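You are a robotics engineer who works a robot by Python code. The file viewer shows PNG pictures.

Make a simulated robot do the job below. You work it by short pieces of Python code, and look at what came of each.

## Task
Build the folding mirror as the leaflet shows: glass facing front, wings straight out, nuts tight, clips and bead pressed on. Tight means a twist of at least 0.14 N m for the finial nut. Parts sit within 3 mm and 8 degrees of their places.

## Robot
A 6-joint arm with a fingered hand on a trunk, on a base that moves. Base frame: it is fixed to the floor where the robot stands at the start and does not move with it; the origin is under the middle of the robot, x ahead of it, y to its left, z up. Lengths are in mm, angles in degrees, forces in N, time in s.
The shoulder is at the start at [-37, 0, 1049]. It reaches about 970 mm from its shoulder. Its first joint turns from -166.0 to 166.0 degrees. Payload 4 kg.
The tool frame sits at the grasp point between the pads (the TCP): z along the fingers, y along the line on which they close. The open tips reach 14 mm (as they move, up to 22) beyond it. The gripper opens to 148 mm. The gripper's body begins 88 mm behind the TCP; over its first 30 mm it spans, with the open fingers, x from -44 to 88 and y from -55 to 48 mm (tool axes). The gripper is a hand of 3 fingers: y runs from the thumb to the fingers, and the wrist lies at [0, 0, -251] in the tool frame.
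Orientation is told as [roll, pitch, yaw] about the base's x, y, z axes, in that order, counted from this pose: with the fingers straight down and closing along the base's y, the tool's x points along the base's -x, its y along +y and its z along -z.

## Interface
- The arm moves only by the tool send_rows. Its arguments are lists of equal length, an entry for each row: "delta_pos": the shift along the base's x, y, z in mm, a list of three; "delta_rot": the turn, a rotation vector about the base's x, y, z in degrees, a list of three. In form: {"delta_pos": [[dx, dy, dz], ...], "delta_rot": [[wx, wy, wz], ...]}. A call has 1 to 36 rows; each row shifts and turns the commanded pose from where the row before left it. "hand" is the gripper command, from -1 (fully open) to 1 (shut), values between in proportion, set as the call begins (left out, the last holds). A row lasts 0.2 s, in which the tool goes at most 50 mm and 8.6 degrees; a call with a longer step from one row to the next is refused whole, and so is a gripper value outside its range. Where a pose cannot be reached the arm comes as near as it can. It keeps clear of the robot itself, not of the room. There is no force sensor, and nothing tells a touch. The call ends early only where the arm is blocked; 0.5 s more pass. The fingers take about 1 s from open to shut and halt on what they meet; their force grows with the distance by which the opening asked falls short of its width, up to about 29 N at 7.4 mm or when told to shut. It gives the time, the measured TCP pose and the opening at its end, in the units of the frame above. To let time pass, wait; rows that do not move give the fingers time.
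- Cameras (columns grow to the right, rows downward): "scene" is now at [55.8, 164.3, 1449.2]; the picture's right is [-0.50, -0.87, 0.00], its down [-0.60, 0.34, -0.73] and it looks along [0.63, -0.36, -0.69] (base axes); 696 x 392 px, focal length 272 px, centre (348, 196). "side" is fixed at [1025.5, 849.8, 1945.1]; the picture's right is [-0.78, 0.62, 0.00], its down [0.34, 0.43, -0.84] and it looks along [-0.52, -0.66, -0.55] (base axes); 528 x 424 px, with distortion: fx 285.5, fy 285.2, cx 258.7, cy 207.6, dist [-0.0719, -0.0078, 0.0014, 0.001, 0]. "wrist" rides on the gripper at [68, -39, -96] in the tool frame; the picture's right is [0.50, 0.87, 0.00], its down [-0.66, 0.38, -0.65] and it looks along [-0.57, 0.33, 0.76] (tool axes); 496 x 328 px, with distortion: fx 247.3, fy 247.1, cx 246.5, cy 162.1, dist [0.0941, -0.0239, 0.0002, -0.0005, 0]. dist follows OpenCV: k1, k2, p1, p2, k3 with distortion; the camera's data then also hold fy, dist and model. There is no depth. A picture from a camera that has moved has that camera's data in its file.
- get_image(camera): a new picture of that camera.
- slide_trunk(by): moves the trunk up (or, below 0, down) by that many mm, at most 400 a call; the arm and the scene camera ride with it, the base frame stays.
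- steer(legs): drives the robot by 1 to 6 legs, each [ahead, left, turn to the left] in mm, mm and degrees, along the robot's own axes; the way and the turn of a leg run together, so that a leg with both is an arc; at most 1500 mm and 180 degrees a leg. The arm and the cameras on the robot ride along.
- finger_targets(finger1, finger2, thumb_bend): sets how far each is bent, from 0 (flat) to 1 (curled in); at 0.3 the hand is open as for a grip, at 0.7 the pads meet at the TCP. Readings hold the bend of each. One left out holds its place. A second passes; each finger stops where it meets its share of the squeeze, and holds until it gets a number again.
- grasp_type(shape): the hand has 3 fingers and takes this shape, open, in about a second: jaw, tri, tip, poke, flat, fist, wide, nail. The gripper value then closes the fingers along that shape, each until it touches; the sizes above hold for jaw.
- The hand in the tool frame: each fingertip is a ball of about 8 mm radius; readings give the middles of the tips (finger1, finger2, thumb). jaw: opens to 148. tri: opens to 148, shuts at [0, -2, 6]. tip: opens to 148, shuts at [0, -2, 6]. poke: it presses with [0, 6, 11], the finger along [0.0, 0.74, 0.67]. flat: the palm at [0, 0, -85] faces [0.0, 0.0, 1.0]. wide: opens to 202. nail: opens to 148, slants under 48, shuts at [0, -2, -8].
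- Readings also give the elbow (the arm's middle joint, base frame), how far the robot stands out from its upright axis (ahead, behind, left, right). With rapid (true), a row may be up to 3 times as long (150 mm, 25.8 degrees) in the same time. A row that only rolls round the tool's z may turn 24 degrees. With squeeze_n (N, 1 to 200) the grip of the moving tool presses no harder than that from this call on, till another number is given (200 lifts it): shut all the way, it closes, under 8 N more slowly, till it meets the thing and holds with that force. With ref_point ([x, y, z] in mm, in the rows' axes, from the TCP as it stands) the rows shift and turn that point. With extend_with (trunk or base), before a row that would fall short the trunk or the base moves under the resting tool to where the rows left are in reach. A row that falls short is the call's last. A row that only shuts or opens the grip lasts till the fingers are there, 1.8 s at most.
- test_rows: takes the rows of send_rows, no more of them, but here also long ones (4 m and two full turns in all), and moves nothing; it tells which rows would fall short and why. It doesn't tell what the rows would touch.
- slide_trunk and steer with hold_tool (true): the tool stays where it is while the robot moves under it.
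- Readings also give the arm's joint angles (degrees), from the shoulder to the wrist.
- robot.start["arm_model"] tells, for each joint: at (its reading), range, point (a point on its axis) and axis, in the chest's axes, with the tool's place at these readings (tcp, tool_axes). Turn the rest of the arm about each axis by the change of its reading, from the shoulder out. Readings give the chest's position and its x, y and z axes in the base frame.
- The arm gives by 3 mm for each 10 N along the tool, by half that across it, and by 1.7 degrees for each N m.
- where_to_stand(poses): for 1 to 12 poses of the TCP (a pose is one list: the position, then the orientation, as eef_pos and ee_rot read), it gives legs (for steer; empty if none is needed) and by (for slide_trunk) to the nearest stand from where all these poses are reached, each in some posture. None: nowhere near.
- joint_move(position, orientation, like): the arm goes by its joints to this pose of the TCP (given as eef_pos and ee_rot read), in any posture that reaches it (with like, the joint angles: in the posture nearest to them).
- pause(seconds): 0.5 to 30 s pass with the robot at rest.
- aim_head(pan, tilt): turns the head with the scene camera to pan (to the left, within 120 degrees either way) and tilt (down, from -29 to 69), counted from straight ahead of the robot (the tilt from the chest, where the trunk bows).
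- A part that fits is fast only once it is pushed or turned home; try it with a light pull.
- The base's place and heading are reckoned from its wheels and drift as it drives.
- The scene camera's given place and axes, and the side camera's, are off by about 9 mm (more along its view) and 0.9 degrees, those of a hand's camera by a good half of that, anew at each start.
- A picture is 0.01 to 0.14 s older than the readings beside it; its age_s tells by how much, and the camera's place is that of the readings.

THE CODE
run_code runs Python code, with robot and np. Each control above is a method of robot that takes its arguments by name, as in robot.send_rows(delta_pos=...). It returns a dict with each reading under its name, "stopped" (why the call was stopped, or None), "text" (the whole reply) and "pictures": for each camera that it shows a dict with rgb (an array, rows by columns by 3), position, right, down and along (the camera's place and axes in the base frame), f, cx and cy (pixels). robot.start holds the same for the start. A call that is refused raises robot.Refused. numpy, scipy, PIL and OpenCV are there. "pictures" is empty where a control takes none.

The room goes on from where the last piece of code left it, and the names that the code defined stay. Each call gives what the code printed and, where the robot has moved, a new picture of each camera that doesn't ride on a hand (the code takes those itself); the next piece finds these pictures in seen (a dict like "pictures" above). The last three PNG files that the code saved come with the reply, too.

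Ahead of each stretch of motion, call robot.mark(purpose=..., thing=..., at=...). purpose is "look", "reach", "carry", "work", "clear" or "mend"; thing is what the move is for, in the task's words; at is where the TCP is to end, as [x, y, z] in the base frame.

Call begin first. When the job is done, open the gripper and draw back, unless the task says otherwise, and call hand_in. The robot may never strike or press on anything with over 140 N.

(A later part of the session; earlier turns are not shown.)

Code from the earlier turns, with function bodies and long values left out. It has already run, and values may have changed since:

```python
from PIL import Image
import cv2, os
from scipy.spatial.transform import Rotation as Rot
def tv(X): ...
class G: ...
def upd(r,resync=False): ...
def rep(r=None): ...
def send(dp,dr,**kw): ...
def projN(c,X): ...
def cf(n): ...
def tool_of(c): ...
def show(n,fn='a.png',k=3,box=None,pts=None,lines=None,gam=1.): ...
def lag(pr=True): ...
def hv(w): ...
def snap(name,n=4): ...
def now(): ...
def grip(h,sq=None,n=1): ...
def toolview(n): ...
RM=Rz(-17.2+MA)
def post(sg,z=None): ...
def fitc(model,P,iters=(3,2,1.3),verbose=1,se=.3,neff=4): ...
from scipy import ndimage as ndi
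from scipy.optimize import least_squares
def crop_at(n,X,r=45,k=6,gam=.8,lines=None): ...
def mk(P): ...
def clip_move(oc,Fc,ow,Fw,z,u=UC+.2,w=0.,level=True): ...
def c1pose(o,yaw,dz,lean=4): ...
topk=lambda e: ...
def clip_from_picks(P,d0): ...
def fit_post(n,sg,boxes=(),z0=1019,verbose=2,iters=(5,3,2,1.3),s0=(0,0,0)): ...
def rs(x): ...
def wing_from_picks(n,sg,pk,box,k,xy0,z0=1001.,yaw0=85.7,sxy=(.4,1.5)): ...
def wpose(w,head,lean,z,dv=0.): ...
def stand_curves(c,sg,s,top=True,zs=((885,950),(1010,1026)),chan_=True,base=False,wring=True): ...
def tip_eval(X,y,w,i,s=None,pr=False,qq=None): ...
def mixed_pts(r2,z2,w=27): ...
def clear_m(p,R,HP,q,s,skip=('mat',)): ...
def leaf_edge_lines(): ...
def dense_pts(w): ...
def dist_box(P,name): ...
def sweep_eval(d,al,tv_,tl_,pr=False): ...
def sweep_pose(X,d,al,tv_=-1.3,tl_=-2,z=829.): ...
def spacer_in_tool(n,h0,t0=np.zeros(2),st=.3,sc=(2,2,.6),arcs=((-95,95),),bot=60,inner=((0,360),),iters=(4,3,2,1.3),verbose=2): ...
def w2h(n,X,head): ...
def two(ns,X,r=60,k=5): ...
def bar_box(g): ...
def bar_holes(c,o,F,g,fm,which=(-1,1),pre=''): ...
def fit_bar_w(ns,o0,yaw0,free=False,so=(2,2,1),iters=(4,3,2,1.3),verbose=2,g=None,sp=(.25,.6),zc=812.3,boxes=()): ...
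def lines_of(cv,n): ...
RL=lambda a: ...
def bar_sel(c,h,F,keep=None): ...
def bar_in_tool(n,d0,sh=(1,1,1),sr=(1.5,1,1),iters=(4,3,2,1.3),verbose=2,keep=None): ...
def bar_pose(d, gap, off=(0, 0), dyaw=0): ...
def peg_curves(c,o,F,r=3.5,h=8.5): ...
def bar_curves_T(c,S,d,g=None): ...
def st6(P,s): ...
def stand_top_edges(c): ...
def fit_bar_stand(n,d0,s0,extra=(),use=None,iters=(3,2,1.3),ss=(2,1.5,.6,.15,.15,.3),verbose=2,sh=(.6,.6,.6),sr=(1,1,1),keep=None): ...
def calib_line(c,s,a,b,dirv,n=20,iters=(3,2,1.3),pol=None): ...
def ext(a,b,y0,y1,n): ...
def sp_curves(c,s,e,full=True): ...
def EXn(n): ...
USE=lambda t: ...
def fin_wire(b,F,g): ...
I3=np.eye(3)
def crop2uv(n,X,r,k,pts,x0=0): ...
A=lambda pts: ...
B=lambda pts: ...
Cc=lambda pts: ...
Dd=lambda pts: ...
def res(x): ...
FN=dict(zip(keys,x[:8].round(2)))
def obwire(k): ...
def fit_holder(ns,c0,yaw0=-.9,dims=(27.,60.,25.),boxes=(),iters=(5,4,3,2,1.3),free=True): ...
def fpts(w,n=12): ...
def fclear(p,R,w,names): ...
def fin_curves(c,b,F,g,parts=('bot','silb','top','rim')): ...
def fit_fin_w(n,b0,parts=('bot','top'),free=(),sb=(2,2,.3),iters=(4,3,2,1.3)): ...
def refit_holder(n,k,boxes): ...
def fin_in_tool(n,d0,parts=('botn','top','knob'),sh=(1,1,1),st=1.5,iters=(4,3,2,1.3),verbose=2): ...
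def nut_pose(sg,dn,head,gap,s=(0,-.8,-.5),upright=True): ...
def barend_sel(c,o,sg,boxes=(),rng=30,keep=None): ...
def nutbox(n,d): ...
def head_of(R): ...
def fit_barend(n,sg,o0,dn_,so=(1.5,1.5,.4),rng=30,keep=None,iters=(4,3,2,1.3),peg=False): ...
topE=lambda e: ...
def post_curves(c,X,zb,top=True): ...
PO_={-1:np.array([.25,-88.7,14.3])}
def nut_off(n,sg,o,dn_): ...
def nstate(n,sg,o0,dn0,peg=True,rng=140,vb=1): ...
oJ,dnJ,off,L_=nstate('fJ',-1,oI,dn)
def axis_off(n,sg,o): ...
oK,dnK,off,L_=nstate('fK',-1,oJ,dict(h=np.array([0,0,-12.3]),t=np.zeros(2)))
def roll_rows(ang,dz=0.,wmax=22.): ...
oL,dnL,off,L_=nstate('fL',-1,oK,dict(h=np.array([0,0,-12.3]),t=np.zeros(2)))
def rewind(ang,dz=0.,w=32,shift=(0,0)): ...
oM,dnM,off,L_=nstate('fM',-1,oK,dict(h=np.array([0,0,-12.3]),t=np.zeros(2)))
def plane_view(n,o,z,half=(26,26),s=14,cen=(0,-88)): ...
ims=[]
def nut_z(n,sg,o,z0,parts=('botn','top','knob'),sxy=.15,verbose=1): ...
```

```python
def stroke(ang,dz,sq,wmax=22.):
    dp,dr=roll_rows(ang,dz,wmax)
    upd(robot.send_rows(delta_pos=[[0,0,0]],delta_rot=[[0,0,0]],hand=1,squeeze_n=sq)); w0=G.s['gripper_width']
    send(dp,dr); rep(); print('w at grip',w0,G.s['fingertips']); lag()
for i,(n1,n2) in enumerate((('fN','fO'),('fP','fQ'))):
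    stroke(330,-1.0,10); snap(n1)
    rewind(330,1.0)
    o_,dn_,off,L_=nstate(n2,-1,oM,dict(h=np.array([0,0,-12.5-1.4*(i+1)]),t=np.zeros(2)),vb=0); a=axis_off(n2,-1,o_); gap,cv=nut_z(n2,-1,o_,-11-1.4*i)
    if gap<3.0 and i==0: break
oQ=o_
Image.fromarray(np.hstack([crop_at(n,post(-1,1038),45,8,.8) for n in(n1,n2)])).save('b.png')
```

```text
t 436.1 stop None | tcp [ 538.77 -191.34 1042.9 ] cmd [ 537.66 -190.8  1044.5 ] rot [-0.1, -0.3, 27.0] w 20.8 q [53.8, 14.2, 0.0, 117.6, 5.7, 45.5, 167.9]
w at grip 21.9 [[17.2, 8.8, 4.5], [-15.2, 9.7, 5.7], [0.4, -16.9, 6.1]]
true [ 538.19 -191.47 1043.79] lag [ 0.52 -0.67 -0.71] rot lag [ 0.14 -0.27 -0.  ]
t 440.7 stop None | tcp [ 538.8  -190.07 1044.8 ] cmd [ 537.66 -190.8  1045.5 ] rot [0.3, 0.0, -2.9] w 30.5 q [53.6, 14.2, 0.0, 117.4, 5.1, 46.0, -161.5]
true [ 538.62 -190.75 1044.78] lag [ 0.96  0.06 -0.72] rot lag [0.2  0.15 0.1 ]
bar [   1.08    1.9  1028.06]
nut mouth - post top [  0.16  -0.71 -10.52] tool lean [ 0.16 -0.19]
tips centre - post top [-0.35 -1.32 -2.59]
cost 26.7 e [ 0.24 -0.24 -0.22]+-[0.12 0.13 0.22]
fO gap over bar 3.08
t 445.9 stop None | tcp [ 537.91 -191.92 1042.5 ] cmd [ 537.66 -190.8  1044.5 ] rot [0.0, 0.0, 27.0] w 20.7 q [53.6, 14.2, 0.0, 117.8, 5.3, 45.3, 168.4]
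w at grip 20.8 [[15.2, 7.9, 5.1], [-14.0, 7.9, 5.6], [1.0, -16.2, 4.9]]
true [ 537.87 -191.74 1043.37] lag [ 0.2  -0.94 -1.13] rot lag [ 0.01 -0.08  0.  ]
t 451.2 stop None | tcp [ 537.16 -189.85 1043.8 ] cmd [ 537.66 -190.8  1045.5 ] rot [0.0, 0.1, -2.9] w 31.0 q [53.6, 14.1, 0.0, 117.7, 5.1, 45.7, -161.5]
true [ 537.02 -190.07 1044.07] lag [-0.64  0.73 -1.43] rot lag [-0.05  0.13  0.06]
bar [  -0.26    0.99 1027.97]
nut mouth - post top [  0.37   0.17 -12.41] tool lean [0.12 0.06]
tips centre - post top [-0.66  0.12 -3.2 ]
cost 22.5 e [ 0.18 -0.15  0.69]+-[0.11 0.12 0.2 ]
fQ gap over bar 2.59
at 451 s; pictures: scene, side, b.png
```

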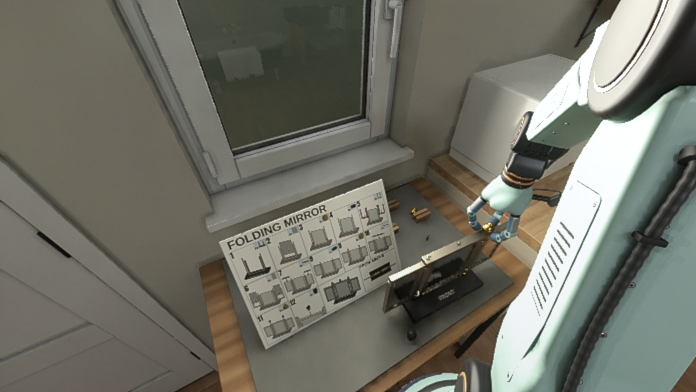

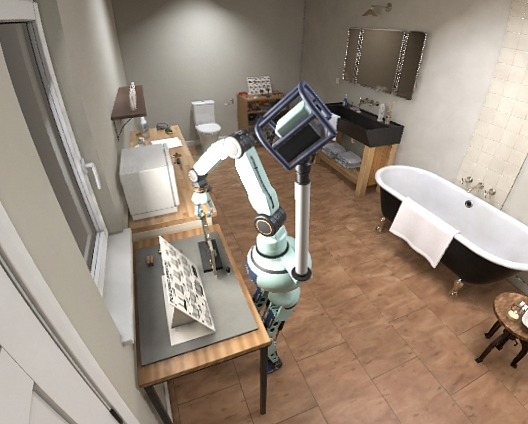

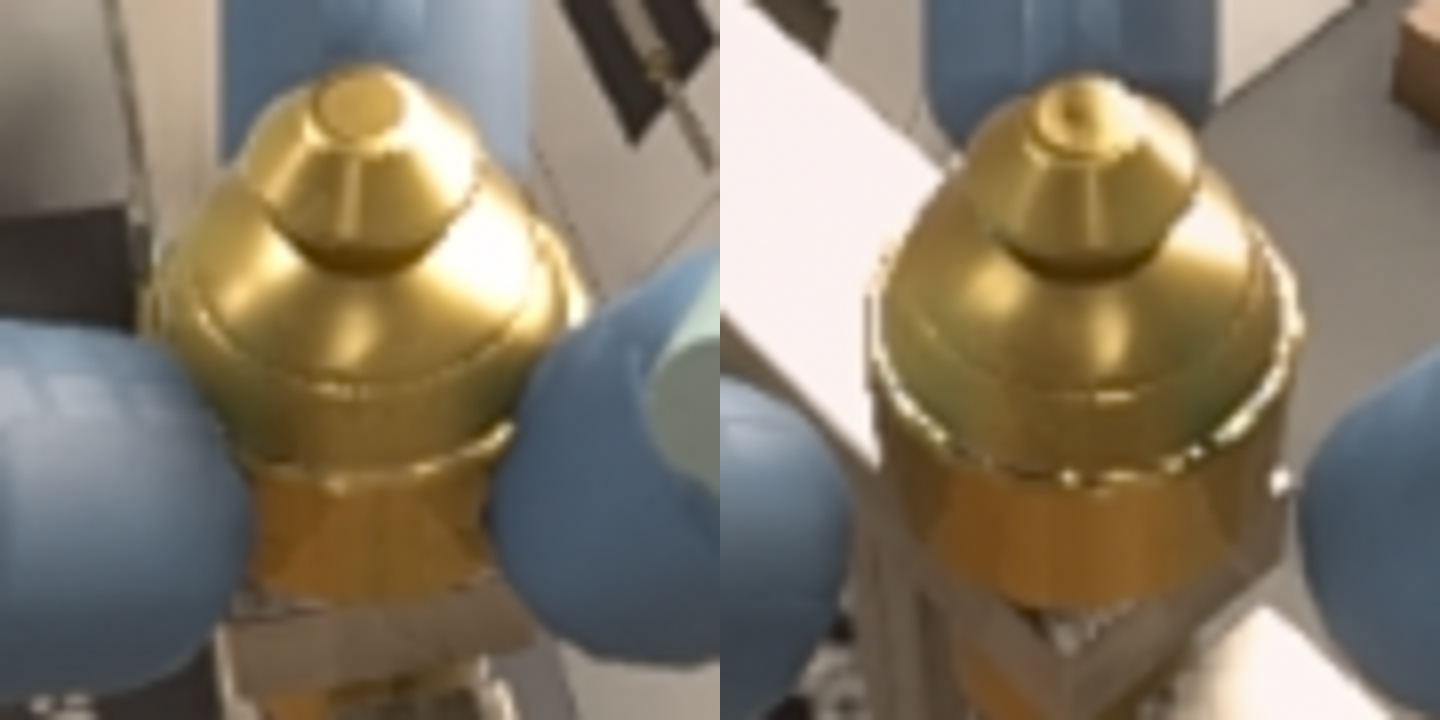

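```python
stroke(330,-.8,6); snap('fR')
for n in ('fL','fN','fP','fR'):
    o_,cvb=fit_barend(n,-1,oQ,dict(h=np.array([0,0,-13.])),rng=140,keep=topE,peg=True) ; nut_z(n,-1,o_,{'fL':-9.3,'fN':-10.7,'fP':-12,'fR':-13.3}[n],verbose=0)
Image.fromarray(np.vstack([np.hstack([crop_at(n,post(-1,1034),40,8,.8) for n in ns]) for ns in(('fL','fN'),('fP','fR'))])).save('b.png')
```

```text
t 456.1 stop None | tcp [ 536.51 -192.14 1043.2 ] cmd [ 537.66 -190.8  1044.7 ] rot [0.0, 0.0, 26.8] w 20.8 q [53.6, 14.2, 0.0, 117.6, 5.3, 45.6, 168.6]
w at grip 20.8 [[16.6, 9.5, 5.4], [-16.1, 9.9, 5.9], [-0.5, -18.1, 6.1]]
true [ 536.98 -191.62 1043.4 ] lag [-0.68 -0.82 -1.3 ] rot lag [ 0.01  0.08 -0.2 ]
cost 38.5 o [ 489.26 -258.79 1028.37]+-[0.1  0.17 0.25]
  x:-y+z:0.28/0.73(n4,S80); x:-y+z:0.38/0.38(n5,S66); x:+y+z:0.31/0.31(n3,S89); x:+y+z:0.26/0.44(n65,S60); y:+z-x:0.01/0.05(n4,S24); pegbase:0.45/0.45(n11,S87); pegsil:-0.43/0.43(n5,S54); pegsil:-0.32/0.32(n2,S104)
bar top centre [  -0.36    0.22 1028.37]
fL gap over bar 5.2
cost 24.0 o [ 489.71 -257.47 1027.91]+-[0.26 0.5  0.35]
  x:-y+z:-0.01/0.31(n3,S89); x:-y+z:0.42/0.42(n7,S71); x:+y+z:0.44/0.54(n66,S59); pegbase:0.03/0.13(n11,S76); pegsil:-0.38/0.38(n5,S53)
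bar top centre [  -0.42    1.61 1027.91]
fN gap over bar 3.28
cost 36.3 o [ 489.76 -257.01 1027.87]+-[0.27 0.51 0.35]
  x:-y+z:0.15/0.15(n3,S100); x:-y+z:0.17/0.17(n7,S70); x:+y+z:0.33/0.51(n74,S53); pegbase:0.19/0.19(n11,S91); pegsil:-0.57/0.57(n5,S61); pegsil:1.66/1.66(n3,S88)
bar top centre [  -0.55    2.06 1027.87]
fP gap over bar 1.18
cost 17.9 o [ 489.09 -258.11 1027.86]+-[0.26 0.51 0.36]
  x:-y+z:0.52/0.52(n5,S68); x:+y+z:0.37/0.44(n71,S59); pegbase:0.14/0.15(n11,S75); pegsil:-0.09/0.09(n5,S55); pegsil:-0.22/0.22(n2,S102)
bar top centre [  -0.77    0.78 1027.86]
fR gap over bar 1.16
at 456 s; pictures: scene, side, b.png
```

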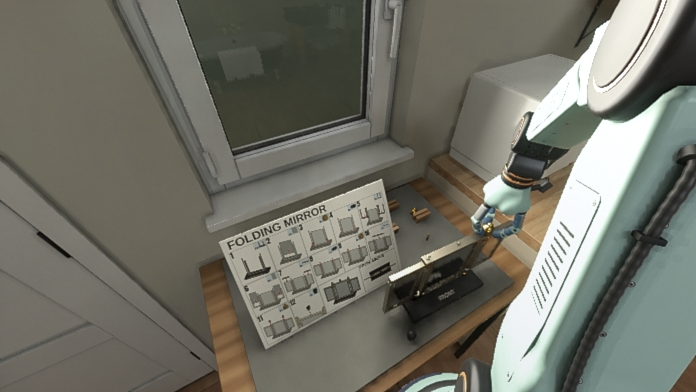

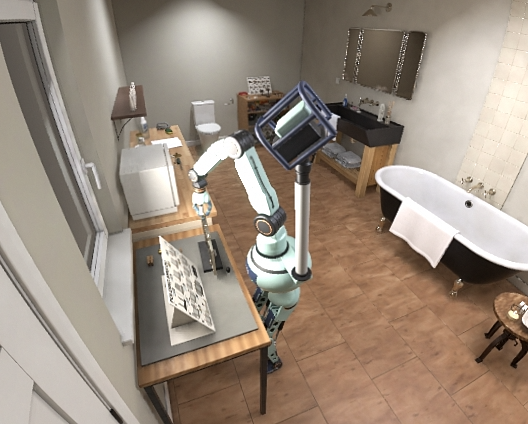

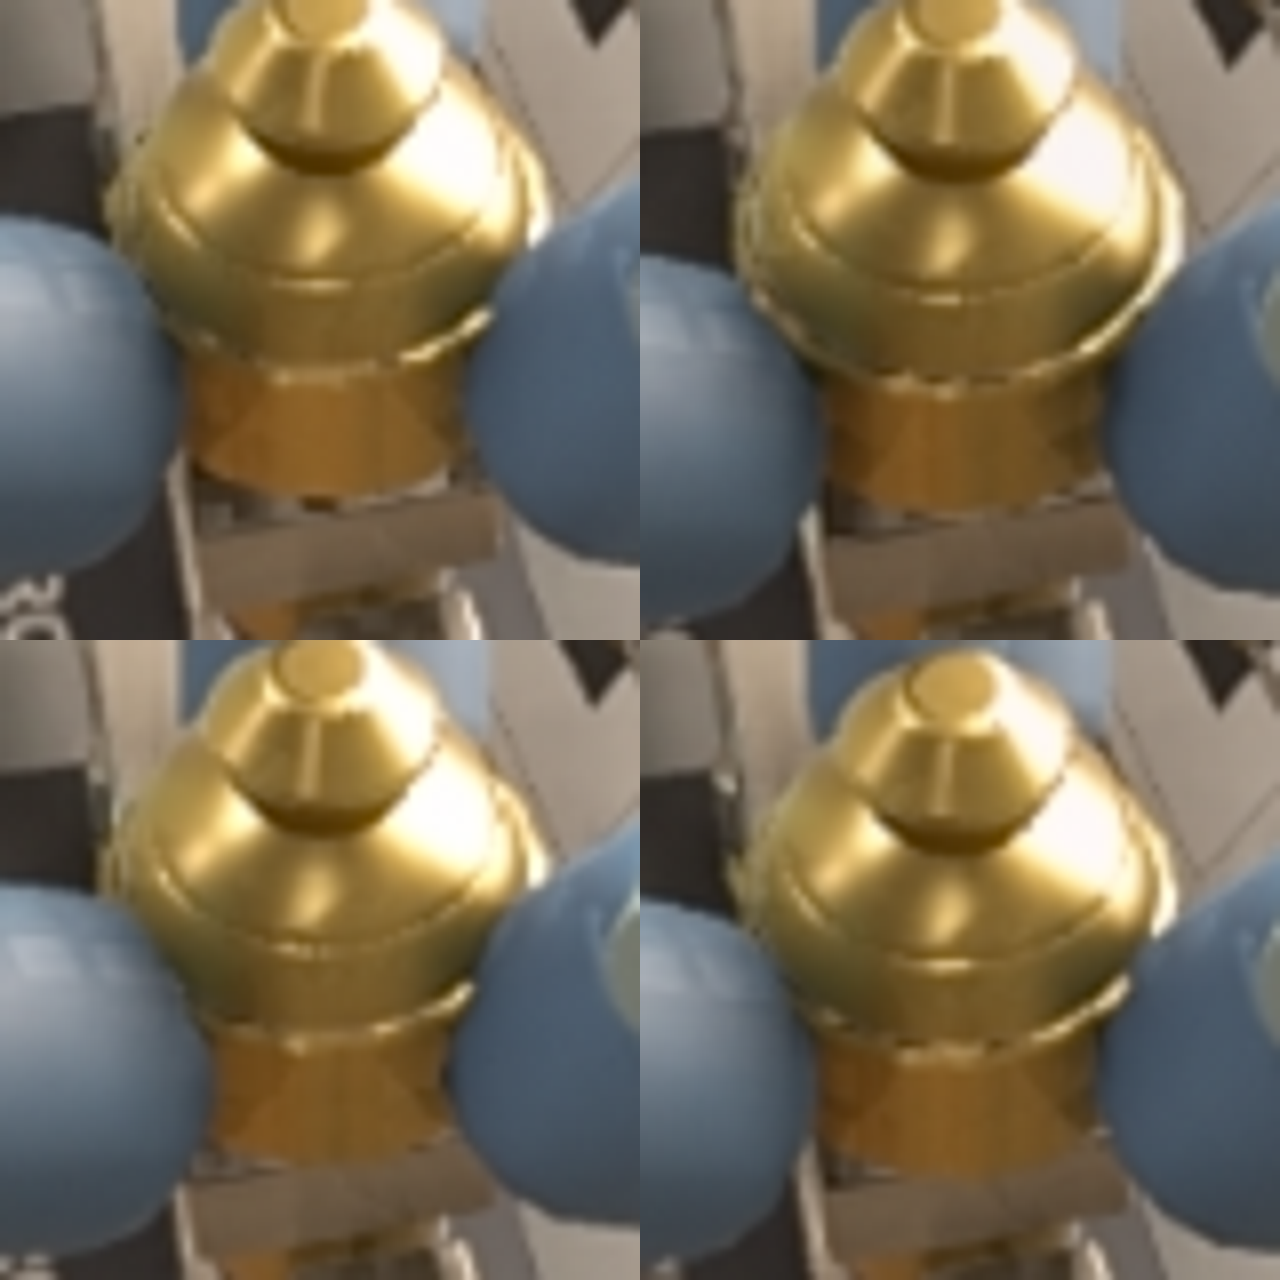

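```python
rewind(330,.9)
snap('fS'); lag()
grip(1,6); snap('fT0'); lag()
def patch_shift(n0,n1,box):
    a=np.asarray(G.pics[n0]['rgb'],np.float32)[::-1,::-1].mean(2); b=np.asarray(G.pics[n1]['rgb'],np.float32)[::-1,::-1].mean(2)
    f=lambda x: (lambda g:g)(ndi.gaussian_gradient_magnitude(np.log(x+10),.8))
    A=f(a)[box[1]:box[3],box[0]:box[2]]; B=f(b)[box[1]-10:box[3]+10,box[0]-10:box[2]+10]
    m=cv2.matchTemplate(B,A,cv2.TM_CCOEFF_NORMED); i,j=np.unravel_index(m.argmax(),m.shape); i=np.clip(i,1,19); j=np.clip(j,1,19)
    sub=lambda u,v,w: .5*(u-w)/(u-2*v+w)
    return np.array([j-10+sub(*m[i,j-1:j+2]),i-10+sub(*m[i-1:i+2,j]),m[i,j]]).round(2)
show('fT0','a.png',k=3)
dp,dr=roll_rows(110,-.3,20); send(dp,dr); rep(); print(G.s['fingertips']); snap('fT1'); lag()
show('fT1','b.png',k=3)
```

```text
t 460.7 stop None | tcp [ 539.55 -190.78 1044.8 ] cmd [ 537.66 -190.8  1045.6 ] rot [0.3, 0.1, -2.9] w 30.4 q [53.6, 14.2, 0.0, 117.3, 5.3, 46.1, -161.9]
true [ 538.85 -191.19 1044.82] lag [ 1.19 -0.39 -0.78] rot lag [0.32 0.16 0.21]
t 461.6 stop None | tcp [ 539.38 -190.94 1044.9 ] cmd [ 537.66 -190.8  1045.6 ] rot [0.3, 0.0, -2.9] w 19.2 q [53.6, 14.2, 0.0, 117.3, 5.3, 46.1, -161.7]
[[16.7, 10.2, 6.4], [-16.3, 8.6, 6.2], [-0.4, -19.4, 6.1]] [0.64, 0.64, 0.65]
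true [ 539.01 -191.53 1044.72] lag [ 1.35 -0.73 -0.88] rot lag [0.27 0.13 0.09]
t 463.5 stop None | tcp [ 537.66 -190.43 1044.  ] cmd [ 537.66 -190.8  1045.3 ] rot [0.1, 0.0, -113.0] w 20.1 q [53.7, 14.1, 0.0, 117.7, 5.2, 45.5, -51.7]
[[15.7, 8.7, 5.9], [-16.3, 8.6, 6.2], [0.2, -18.2, 6.2]]
true [ 537.25 -190.9  1044.23] lag [-0.41 -0.09 -1.07] rot lag [-0.02 -0.06  0.04]
at 463 s; pictures: scene, side, a.png, b.png
```

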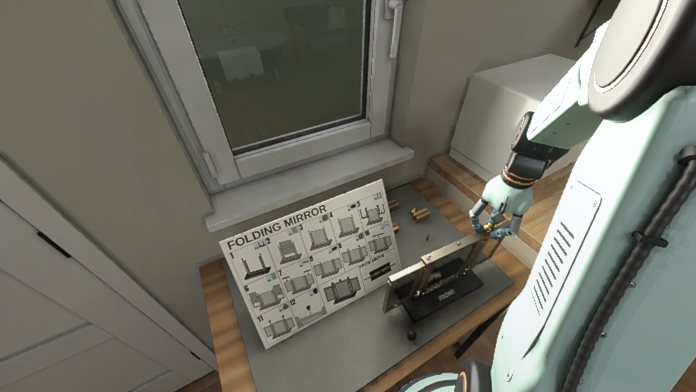

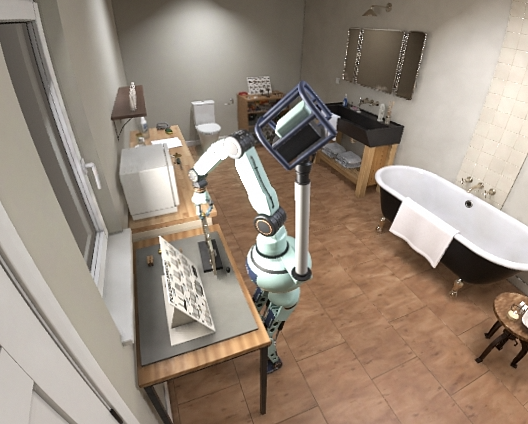

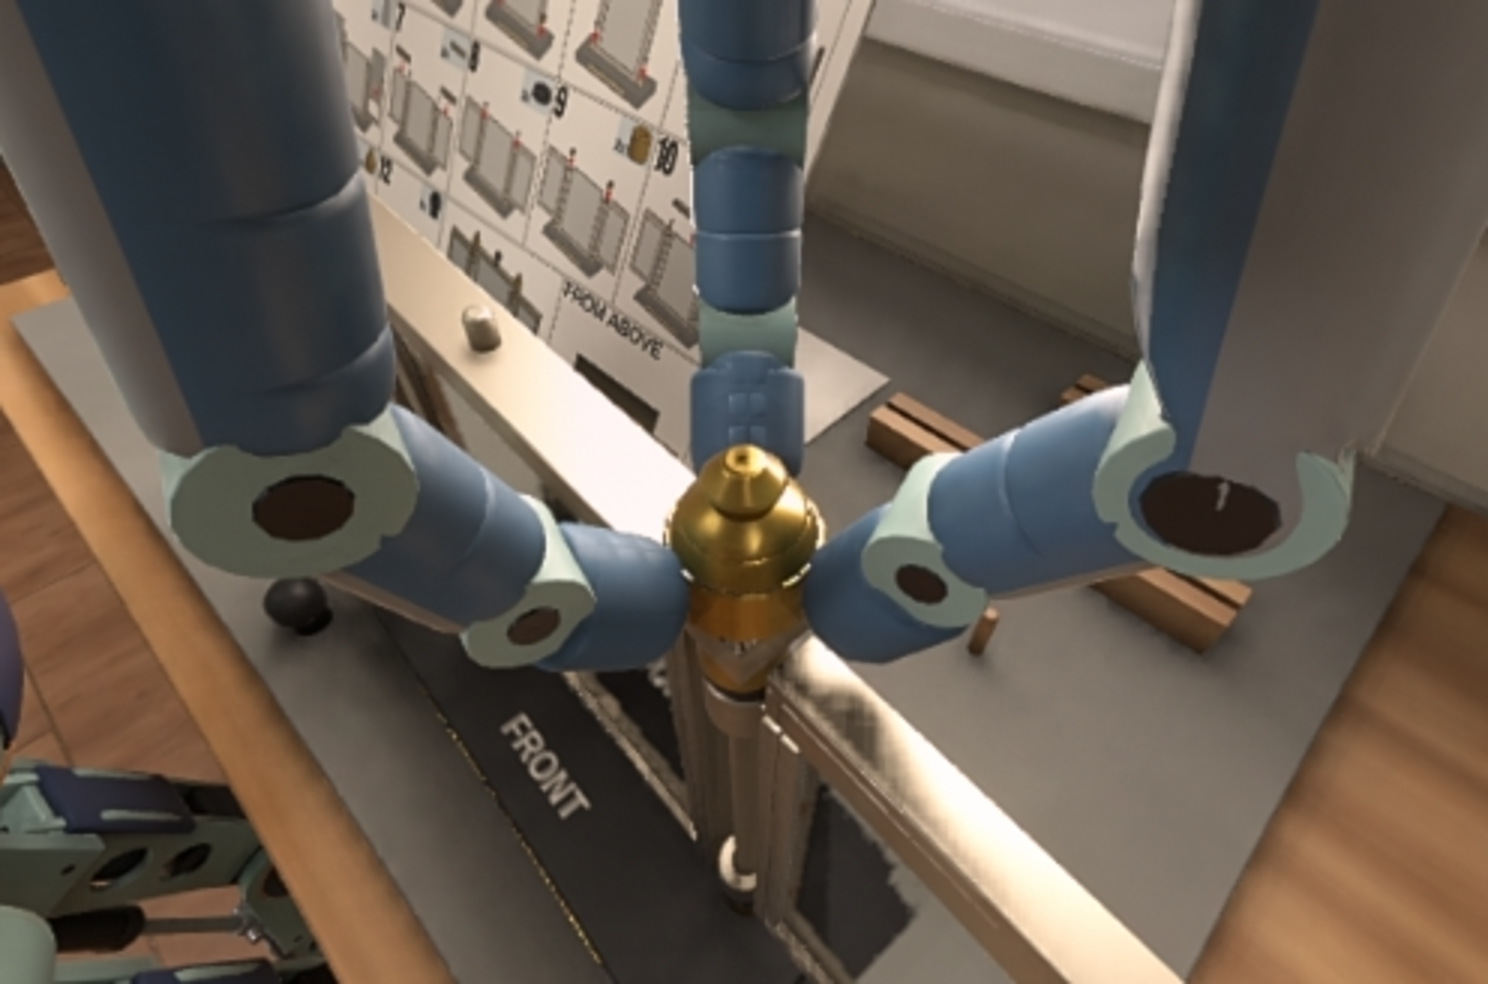

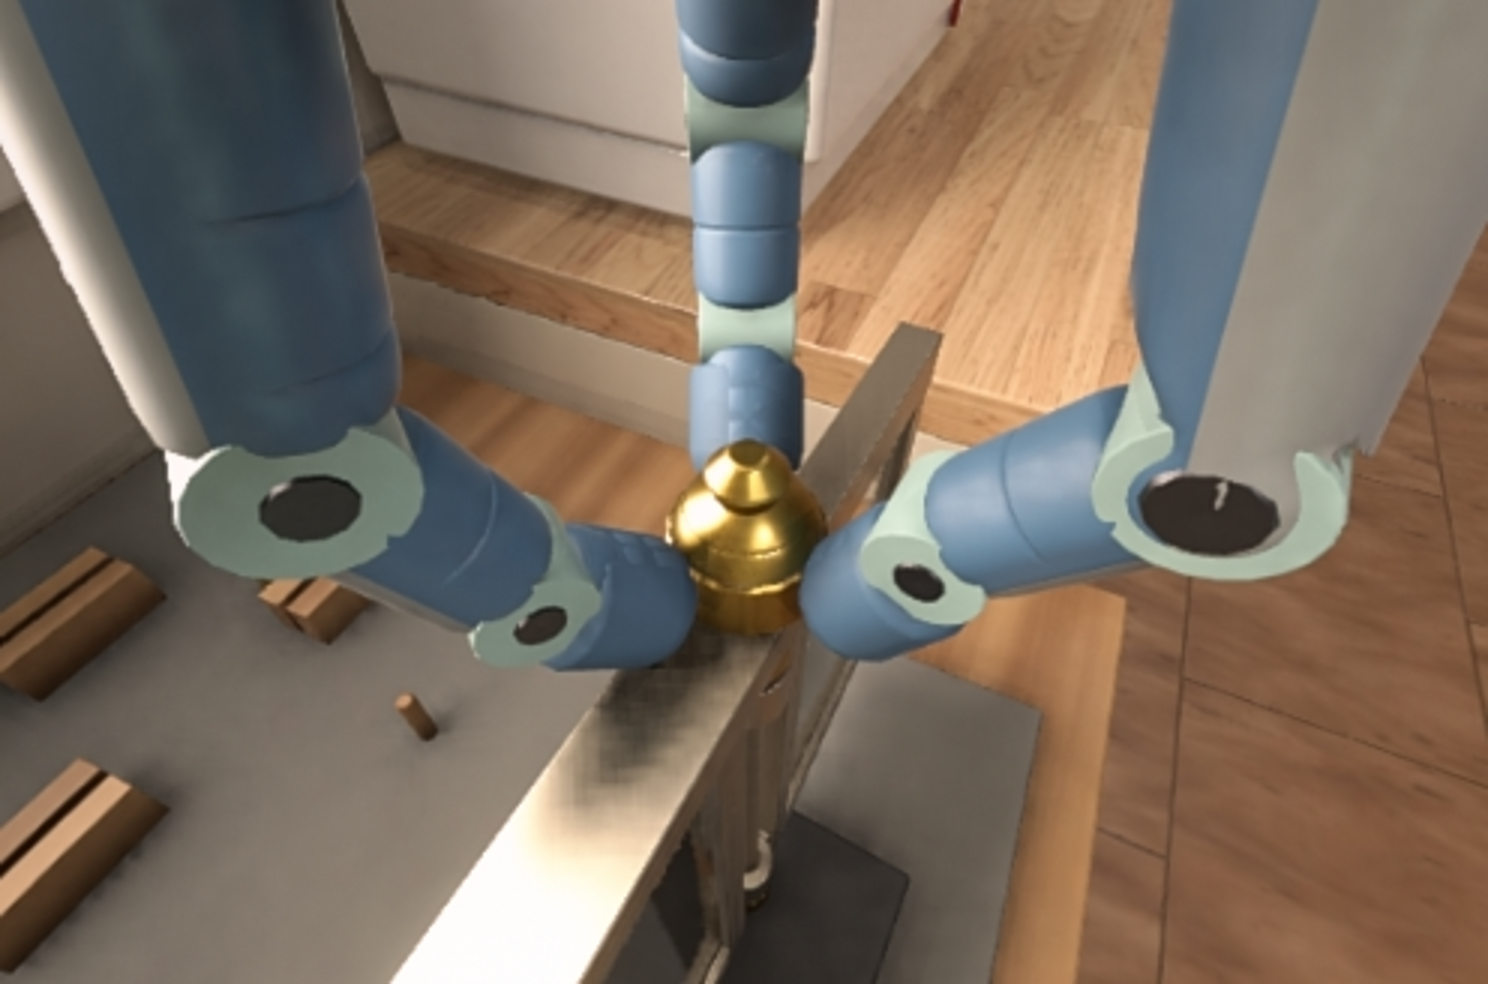

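```python
def fing_marks(n):
    im=np.asarray(G.pics[n]['rgb'],np.float32)[::-1,::-1]; out={}
    def disc(cx,cy,r=16):
        sub=im[cy-r:cy+r,cx-r:cx+r]; g=sub[...,1]; green=(sub[...,1]>sub[...,0]+3)&(sub[...,1]>sub[...,2]-2)&(g>60)
        lev=np.median(g[green]); m=np.clip((lev*.62-g)/(lev*.2)+.5,0,1)*(sub[...,2]<sub[...,0]+8); lab,k=ndi.label(m>.5)
        cs=[(np.hypot(*(np.array(ndi.center_of_mass(lab==i+1))-r)),i+1) for i in range(k) if 80<(lab==i+1).sum()<330]
        if not cs: return np.array([np.nan,np.nan])
        mk=ndi.binary_fill_holes(lab==min(cs)[1]); w=np.maximum(m*ndi.binary_dilation(mk),ndi.binary_erosion(mk)); y,x=ndi.center_of_mass(w); return np.array([cx-r+x,cy-r+y])
    f1=disc(178,208); th=disc(306,194)
    xs=[]
    for y in range(128,142):
        b=(im[y,215:285,2]-im[y,215:285,0])/(im[y,215:285].mean(1)+10); m=np.clip(b/.25+.35,0,1); lab,k=ndi.label(m>.5); i=lab[35]
        if i: mk=ndi.binary_dilation(lab==i,iterations=2); xs.append(215+np.sum(m*mk*np.arange(70))/np.sum(m*mk))
    return f1,np.median(xs),th
def twist(n,verbose=True):
    f1,x2,th=fing_marks(n); c=toolview(n)
    def onz(uv,z):
        S=least_squares(lambda p:projN(c,np.array([[p[0],p[1],z]]))[0]-(np.array([495,327])-uv),[0.,0.]); return S.x
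    p1=onz(f1,-11.); pt=onz(th,-11.); p2=onz(np.array([x2,135.]),-6.)
    u1,u2,ut=np.array([.866,.5]),np.array([-.866,.5]),np.array([0,-1.]); tg=lambda u,p: u[0]*p[1]-u[1]*p[0]
    t=np.array([tg(u1,p1),tg(u2,p2),tg(ut,pt)])
    if verbose: print(n,'tangential',t.round(2),'sum %.2f'%t.sum(),'radial',np.round([u1@p1,ut@pt],1))
    return t
for n in ('fK','fL','fN','fP','fR','fS','fT0','fT1'): twist(n)
dp,dr=roll_rows(110,-.3,20); send(dp,dr); rep(); print(G.s['fingertips']); snap('fT2'); lag(); twist('fT2')
show('fT2','b.png',k=3)
```

```text
Traceback (most recent call last):
  File "code366", line 24, in <module>
    for n in ('fK','fL','fN','fP','fR','fS','fT0','fT1'): twist(n)
                                                          ~~~~~^^^
  File "code366", line 19, in twist
    p1=onz(f1,-11.); pt=onz(th,-11.); p2=onz(np.array([x2,135.]),-6.)
  File "code366", line 18, in onz
    S=least_squares(lambda p:projN(c,np.array([[p[0],p[1],z]]))[0]-(np.array([495,327])-uv),[0.,0.]); return S.x
ValueError: Residuals are not finite in the initial point.
at 463 s; pictures: none, as the robot has not moved
```

```python
for n in ('fE','fL','fN','fP','fR','fT0','fT1'):
    try: print(fing_marks(n)); twist(n)
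    except Exception as e: print(n,e)
```

```text
(array([176.72, 208.42]), np.float64(248.52434811712112), array([304.64, 192.05]))
fE tangential [-9.02  0.21  5.23] sum -3.58 radial [35.4 28. ]
(array([176.25, 207.09]), np.float64(247.3890893259292), array([305.94, 192.25]))
fL tangential [-8.4  -0.36  5.06] sum -3.69 radial [35.3 28.4]
(array([175.64, 209.21]), np.float64(247.23294184551727), array([303.87, 192.38]))
fN tangential [-9.13 -0.43  5.52] sum -4.05 radial [35.8 27.8]
(array([179.73, 207.56]), np.float64(247.95591145535144), array([302.09, 190.78]))
fP tangential [-9.23 -0.07  5.16] sum -4.15 radial [34.3 26.9]
(array([178.19, 207.56]), np.float64(248.0459728745217), array([305.66, 193.29]))
fR tangential [-8.95 -0.03  5.57] sum -3.40 radial [34.8 28.5]
(array([177.56, 208.27]), np.float64(248.19452206934167), array([306.58, 194.33]))
fT0 tangential [-9.11  0.05  5.85] sum -3.22 radial [35.1 29. ]
(array([180.17, 208.17]), np.float64(248.0626783901177), array([305.88, 194.04]))
fT1 tangential [-9.55 -0.02  5.85] sum -3.72 radial [34.3 28.7]
at 463 s; pictures: none, as the robot has not moved
```

```python
dp,dr=roll_rows(110,-.3,20); send(dp,dr); rep(); print(G.s['fingertips']); snap('fT2'); lag(); twist('fT2')
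show('fT2','b.png',k=3)
```

```text
t 465.4 stop None | tcp [ 538.49 -191.11 1045.3 ] cmd [ 537.66 -190.8  1045.  ] rot [-0.1, -0.2, 137.0] w 20.9 q [53.6, 14.2, 0.0, 117.3, 5.2, 46.0, 58.5]
[[15.7, 8.7, 5.9], [-15.6, 9.9, 6.8], [0.2, -18.2, 6.2]]
true [ 538.55 -191.26 1045.62] lag [ 0.89 -0.46  0.62] rot lag [0.14 0.12 0.01]
fT2 tangential [-9.1  -0.14  5.64] sum -3.59 radial [34.3 28.5]
at 465 s; pictures: scene, side, b.png
```

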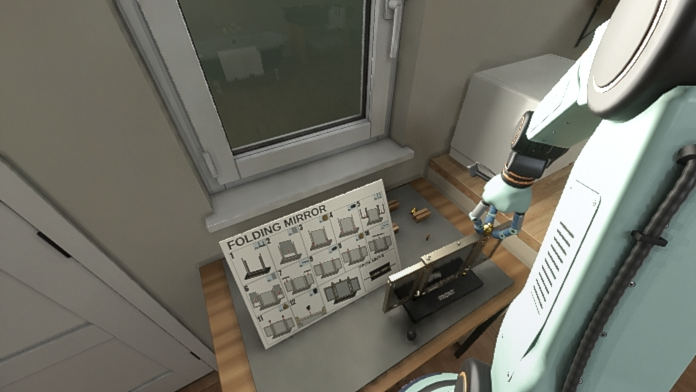

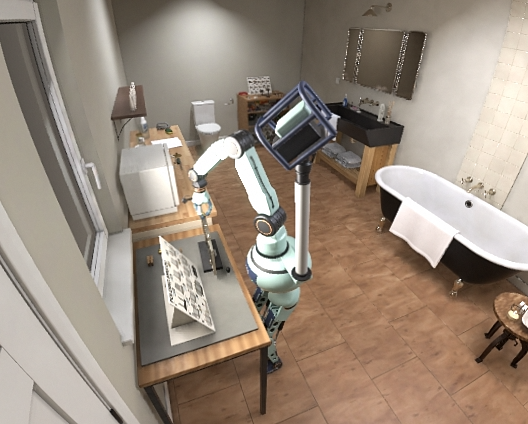

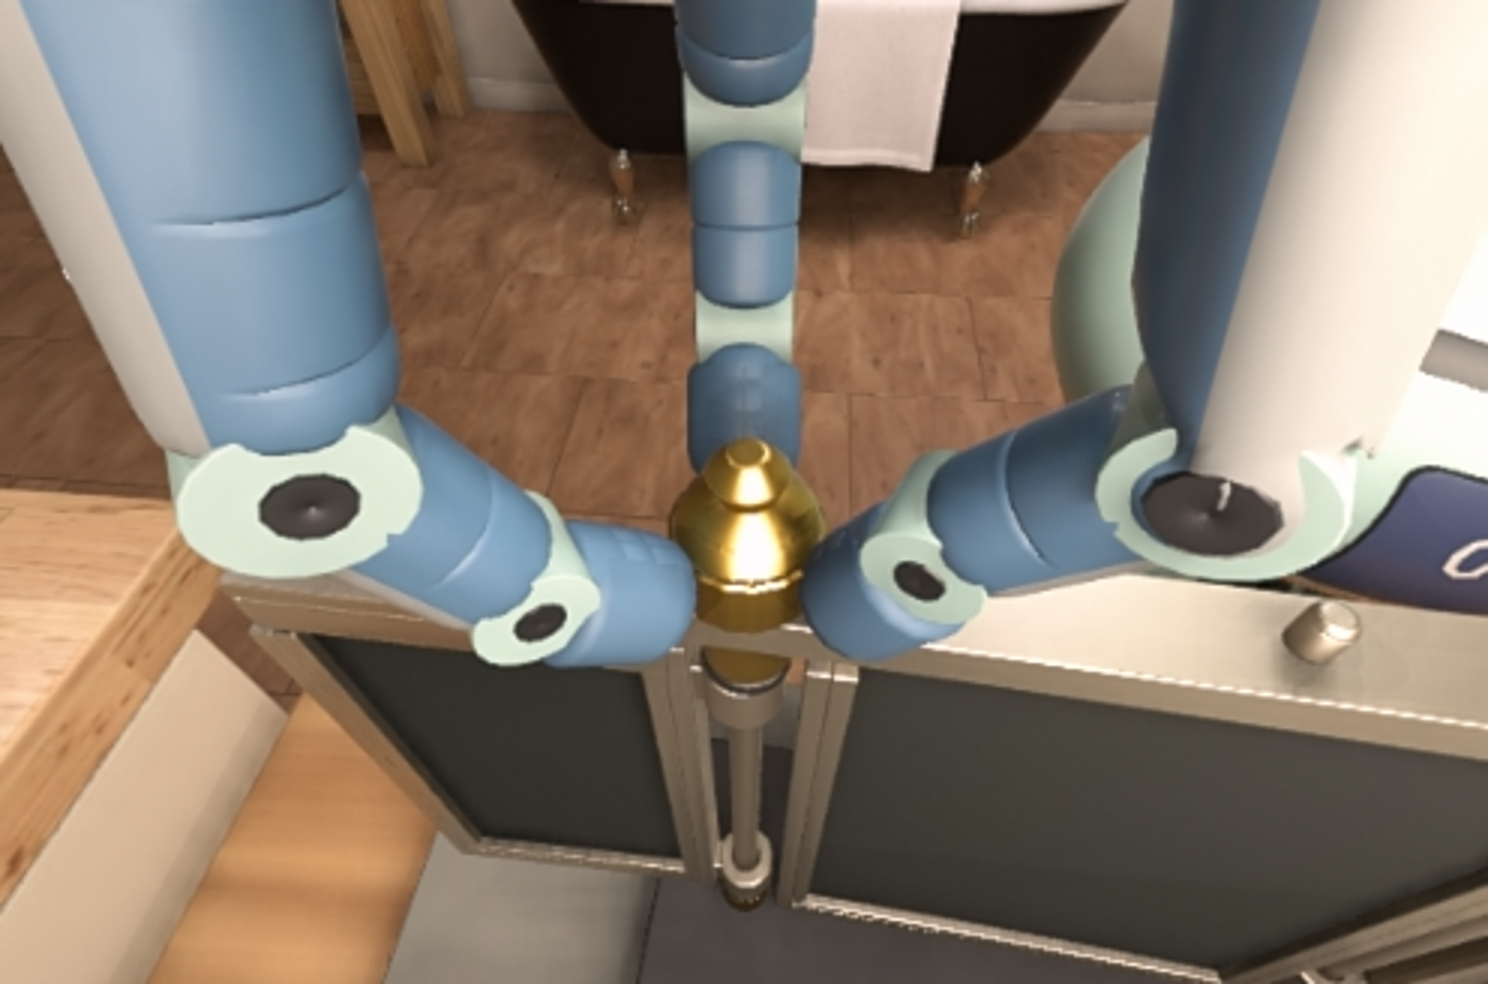

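```python
dp,dr=roll_rows(110,-.3,20); send(dp,dr); rep(); print(G.s['fingertips']); snap('fT3'); lag(); twist('fT3')
Image.fromarray(np.hstack([crop_at(n,post(-1,1034),36,7,.8) for n in ('fP','fR','fT3')])).save('b.png')
Image.fromarray(np.hstack([crop_at(n,tool_of(n)[0]-[0,0,8],26,8,.8) for n in ('fT0','fT1','fT2','fT3')])).save('a.png')
```

```text
t 467.4 stop None | tcp [ 536.19 -191.09 1043.4 ] cmd [ 537.66 -190.8  1044.7 ] rot [-0.1, -0.2, 27.1] w 21.0 q [53.8, 14.1, 0.0, 117.7, 5.5, 45.6, 168.0]
[[14.6, 10.0, 5.9], [-15.6, 9.9, 5.1], [-0.3, -18.5, 6.3]]
true [ 536.66 -191.01 1043.61] lag [-1.   -0.21 -1.09] rot lag [ 0.05 -0.15  0.09]
fT3 tangential [-7.97 -0.86  5.64] sum -3.19 radial [34.4 29.2]
at 467 s; pictures: scene, side, b.png, a.png
```

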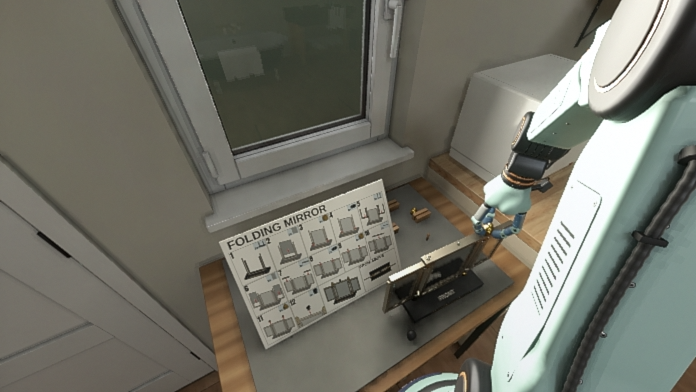

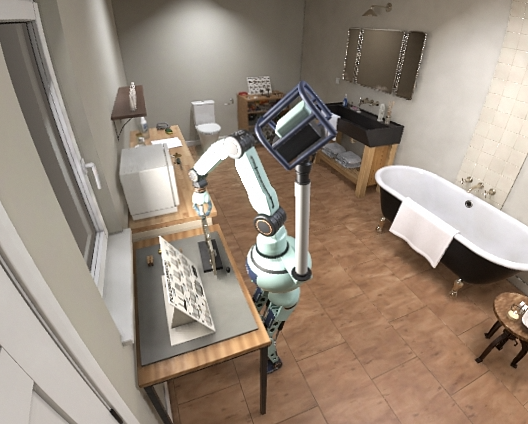

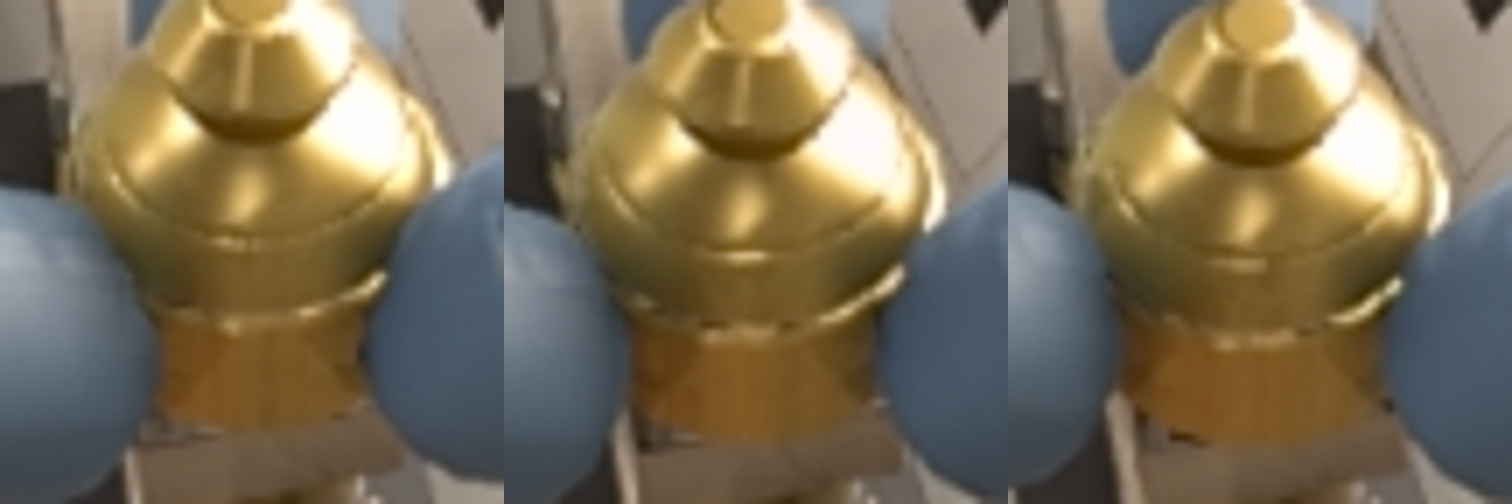

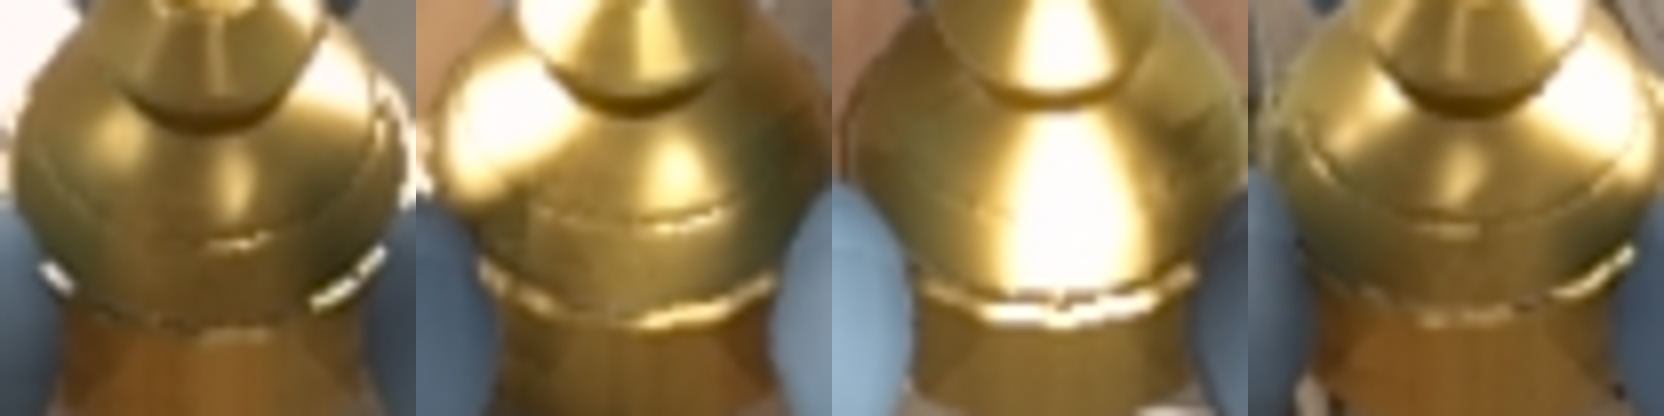

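```python
def pshift(n0,n1,box,mask=None):
    a=np.asarray(G.pics[n0]['rgb'],np.float32)[::-1,::-1]; b=np.asarray(G.pics[n1]['rgb'],np.float32)[::-1,::-1]
    A=np.log(a[box[1]:box[3],box[0]:box[2]]+15); A=A-A.mean((0,1)); lb=np.log(b+15); best=None
    yy,xx=np.mgrid[box[1]:box[3],box[0]:box[2]].astype(np.float32)
    def res(p):
        B=cv2.remap(lb,xx+np.float32(p[0]),yy+np.float32(p[1]),cv2.INTER_CUBIC); return (B-B.mean((0,1))-A).ravel()
    c=[(np.sum(res((dx,dy))**2),dx,dy) for dx in range(-5,6) for dy in range(-7,8)]; _,dx,dy=min(c)
    for st in(.25,.0625):
        c=[(np.sum(res((dx+i*st,dy+j*st))**2),dx+i*st,dy+j*st) for i in range(-4,5) for j in range(-4,5)]; e,dx,dy=min(c)
    return np.array([dx,dy]),np.sqrt(e/A.size)
show('fR','a.png',k=8,gam=.8,box=(200,130,300,260))
for n in ('fL','fN','fP','fT3'):
    a,ea=pshift('fR',n,(238,160,262,192)); b,eb=pshift('fR',n,(236,218,268,244)); print(n,'nut',a,round(ea,3),'bar end/spacer',b,round(eb,3),'diff',a-b,'z',tv(tool_of(n)[0])[2].round(1))
```

```text
fL nut [-0.56 -1.06] 0.055 bar end/spacer [-0.62  2.19] 0.166 diff [ 0.06 -3.25] z 1046.0
fN nut [-1.69 -2.81] 0.097 bar end/spacer [-1.94  0.56] 0.082 diff [ 0.25 -3.38] z 1043.8
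fP nut [-1.06 -2.19] 0.083 bar end/spacer [-1.19 -0.44] 0.096 diff [ 0.12 -1.75] z 1043.4
fT3 nut [1.19 1.88] 0.076 bar end/spacer [0.56 0.94] 0.11 diff [0.62 0.94] z 1043.6
at 467 s; pictures: a.png
```

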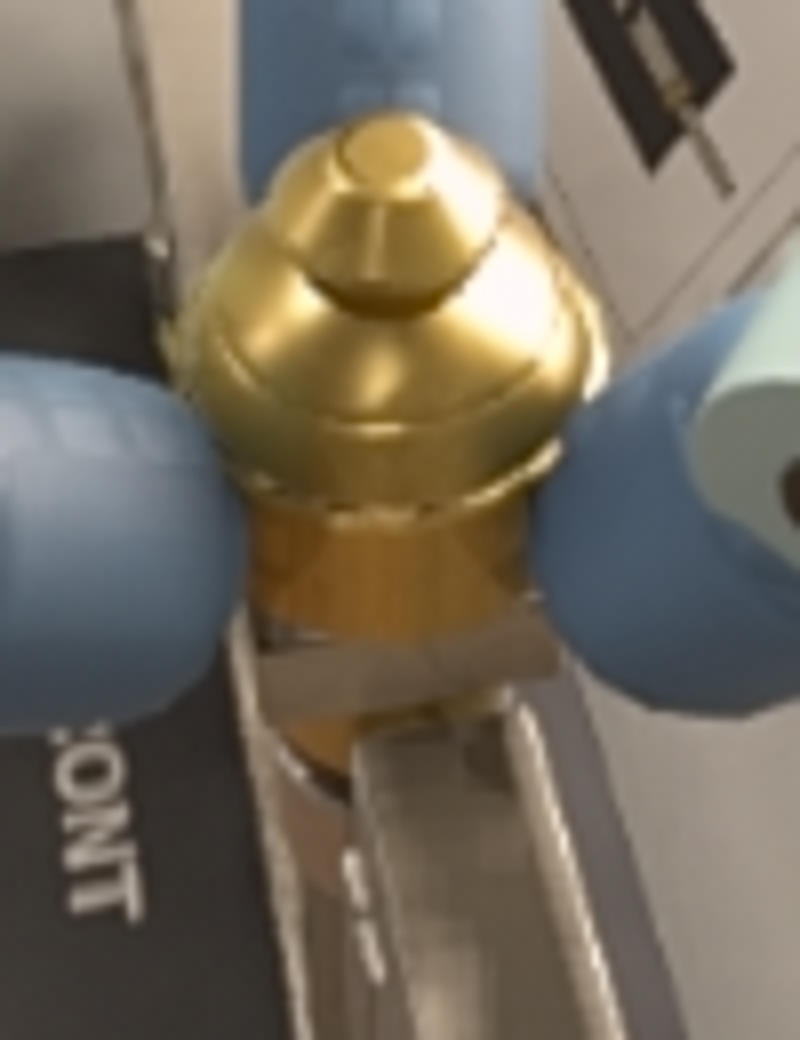

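```python
def roll_lag():
    p,R=now(); return Rot.from_matrix(R@G.R.T).as_rotvec(degrees=True)[2]
rewind(85,-.6,shift=(.3,0))
grip(1,18); snap('fU0'); lag(); twist('fU0'); q70=G.s['joint angles'][6]
send(*[np.array(x) for x in ([[0,0,0]]*3,np.outer([4,5,4],G.R[:,2]))]); rep(); print(G.s['fingertips'],G.s['joint angles'][6]-q70); snap('fU1'); lag(); twist('fU1')
Image.fromarray(np.hstack([crop_at(n,tool_of(n)[0]-[0,0,3],80,4,.8) for n in ('fU0','fU1')])).save('a.png')
```

```text
t 470.0 stop None | tcp [ 538.28 -190.76 1043.8 ] cmd [ 537.96 -190.83 1044.1 ] rot [0.2, 0.0, 112.0] w 30.4 q [53.5, 14.2, 0.0, 117.6, 5.0, 45.6, 83.7]
t 471.2 stop None | tcp [ 538.47 -190.7  1042.4 ] cmd [ 537.96 -190.83 1044.1 ] rot [0.1, -0.2, 111.7] w 20.6 q [53.5, 14.3, 0.0, 117.6, 5.0, 45.5, 83.9]
[[16.5, 9.5, 5.5], [-15.4, 9.1, 4.3], [-0.1, -16.3, 5.5]] [0.64, 0.65, 0.65]
true [ 538.13 -191.03 1042.55] lag [ 0.16 -0.2  -1.55] rot lag [ 0.03  0.22 -0.24]
fU0 tangential [-8.64  0.37  5.53] sum -2.74 radial [34.8 27.6]
t 472.4 stop None | tcp [ 538.82 -192.16 1042.5 ] cmd [ 537.96 -190.83 1044.1 ] rot [0.1, -0.1, 99.2] w 20.2 q [53.6, 14.3, 0.0, 117.5, 5.1, 45.6, 96.3]
[[16.0, 5.9, 5.0], [-14.1, 11.3, 5.2], [-0.1, -16.3, 5.5]] 12.399999999999991
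true [ 538.38 -192.26 1042.79] lag [ 0.42 -1.44 -1.31] rot lag [0.03 0.15 0.21]
fU1 tangential [-10.71  -1.11   5.52] sum -6.31 radial [33.4 27.7]
at 472 s; pictures: scene, side, a.png
```

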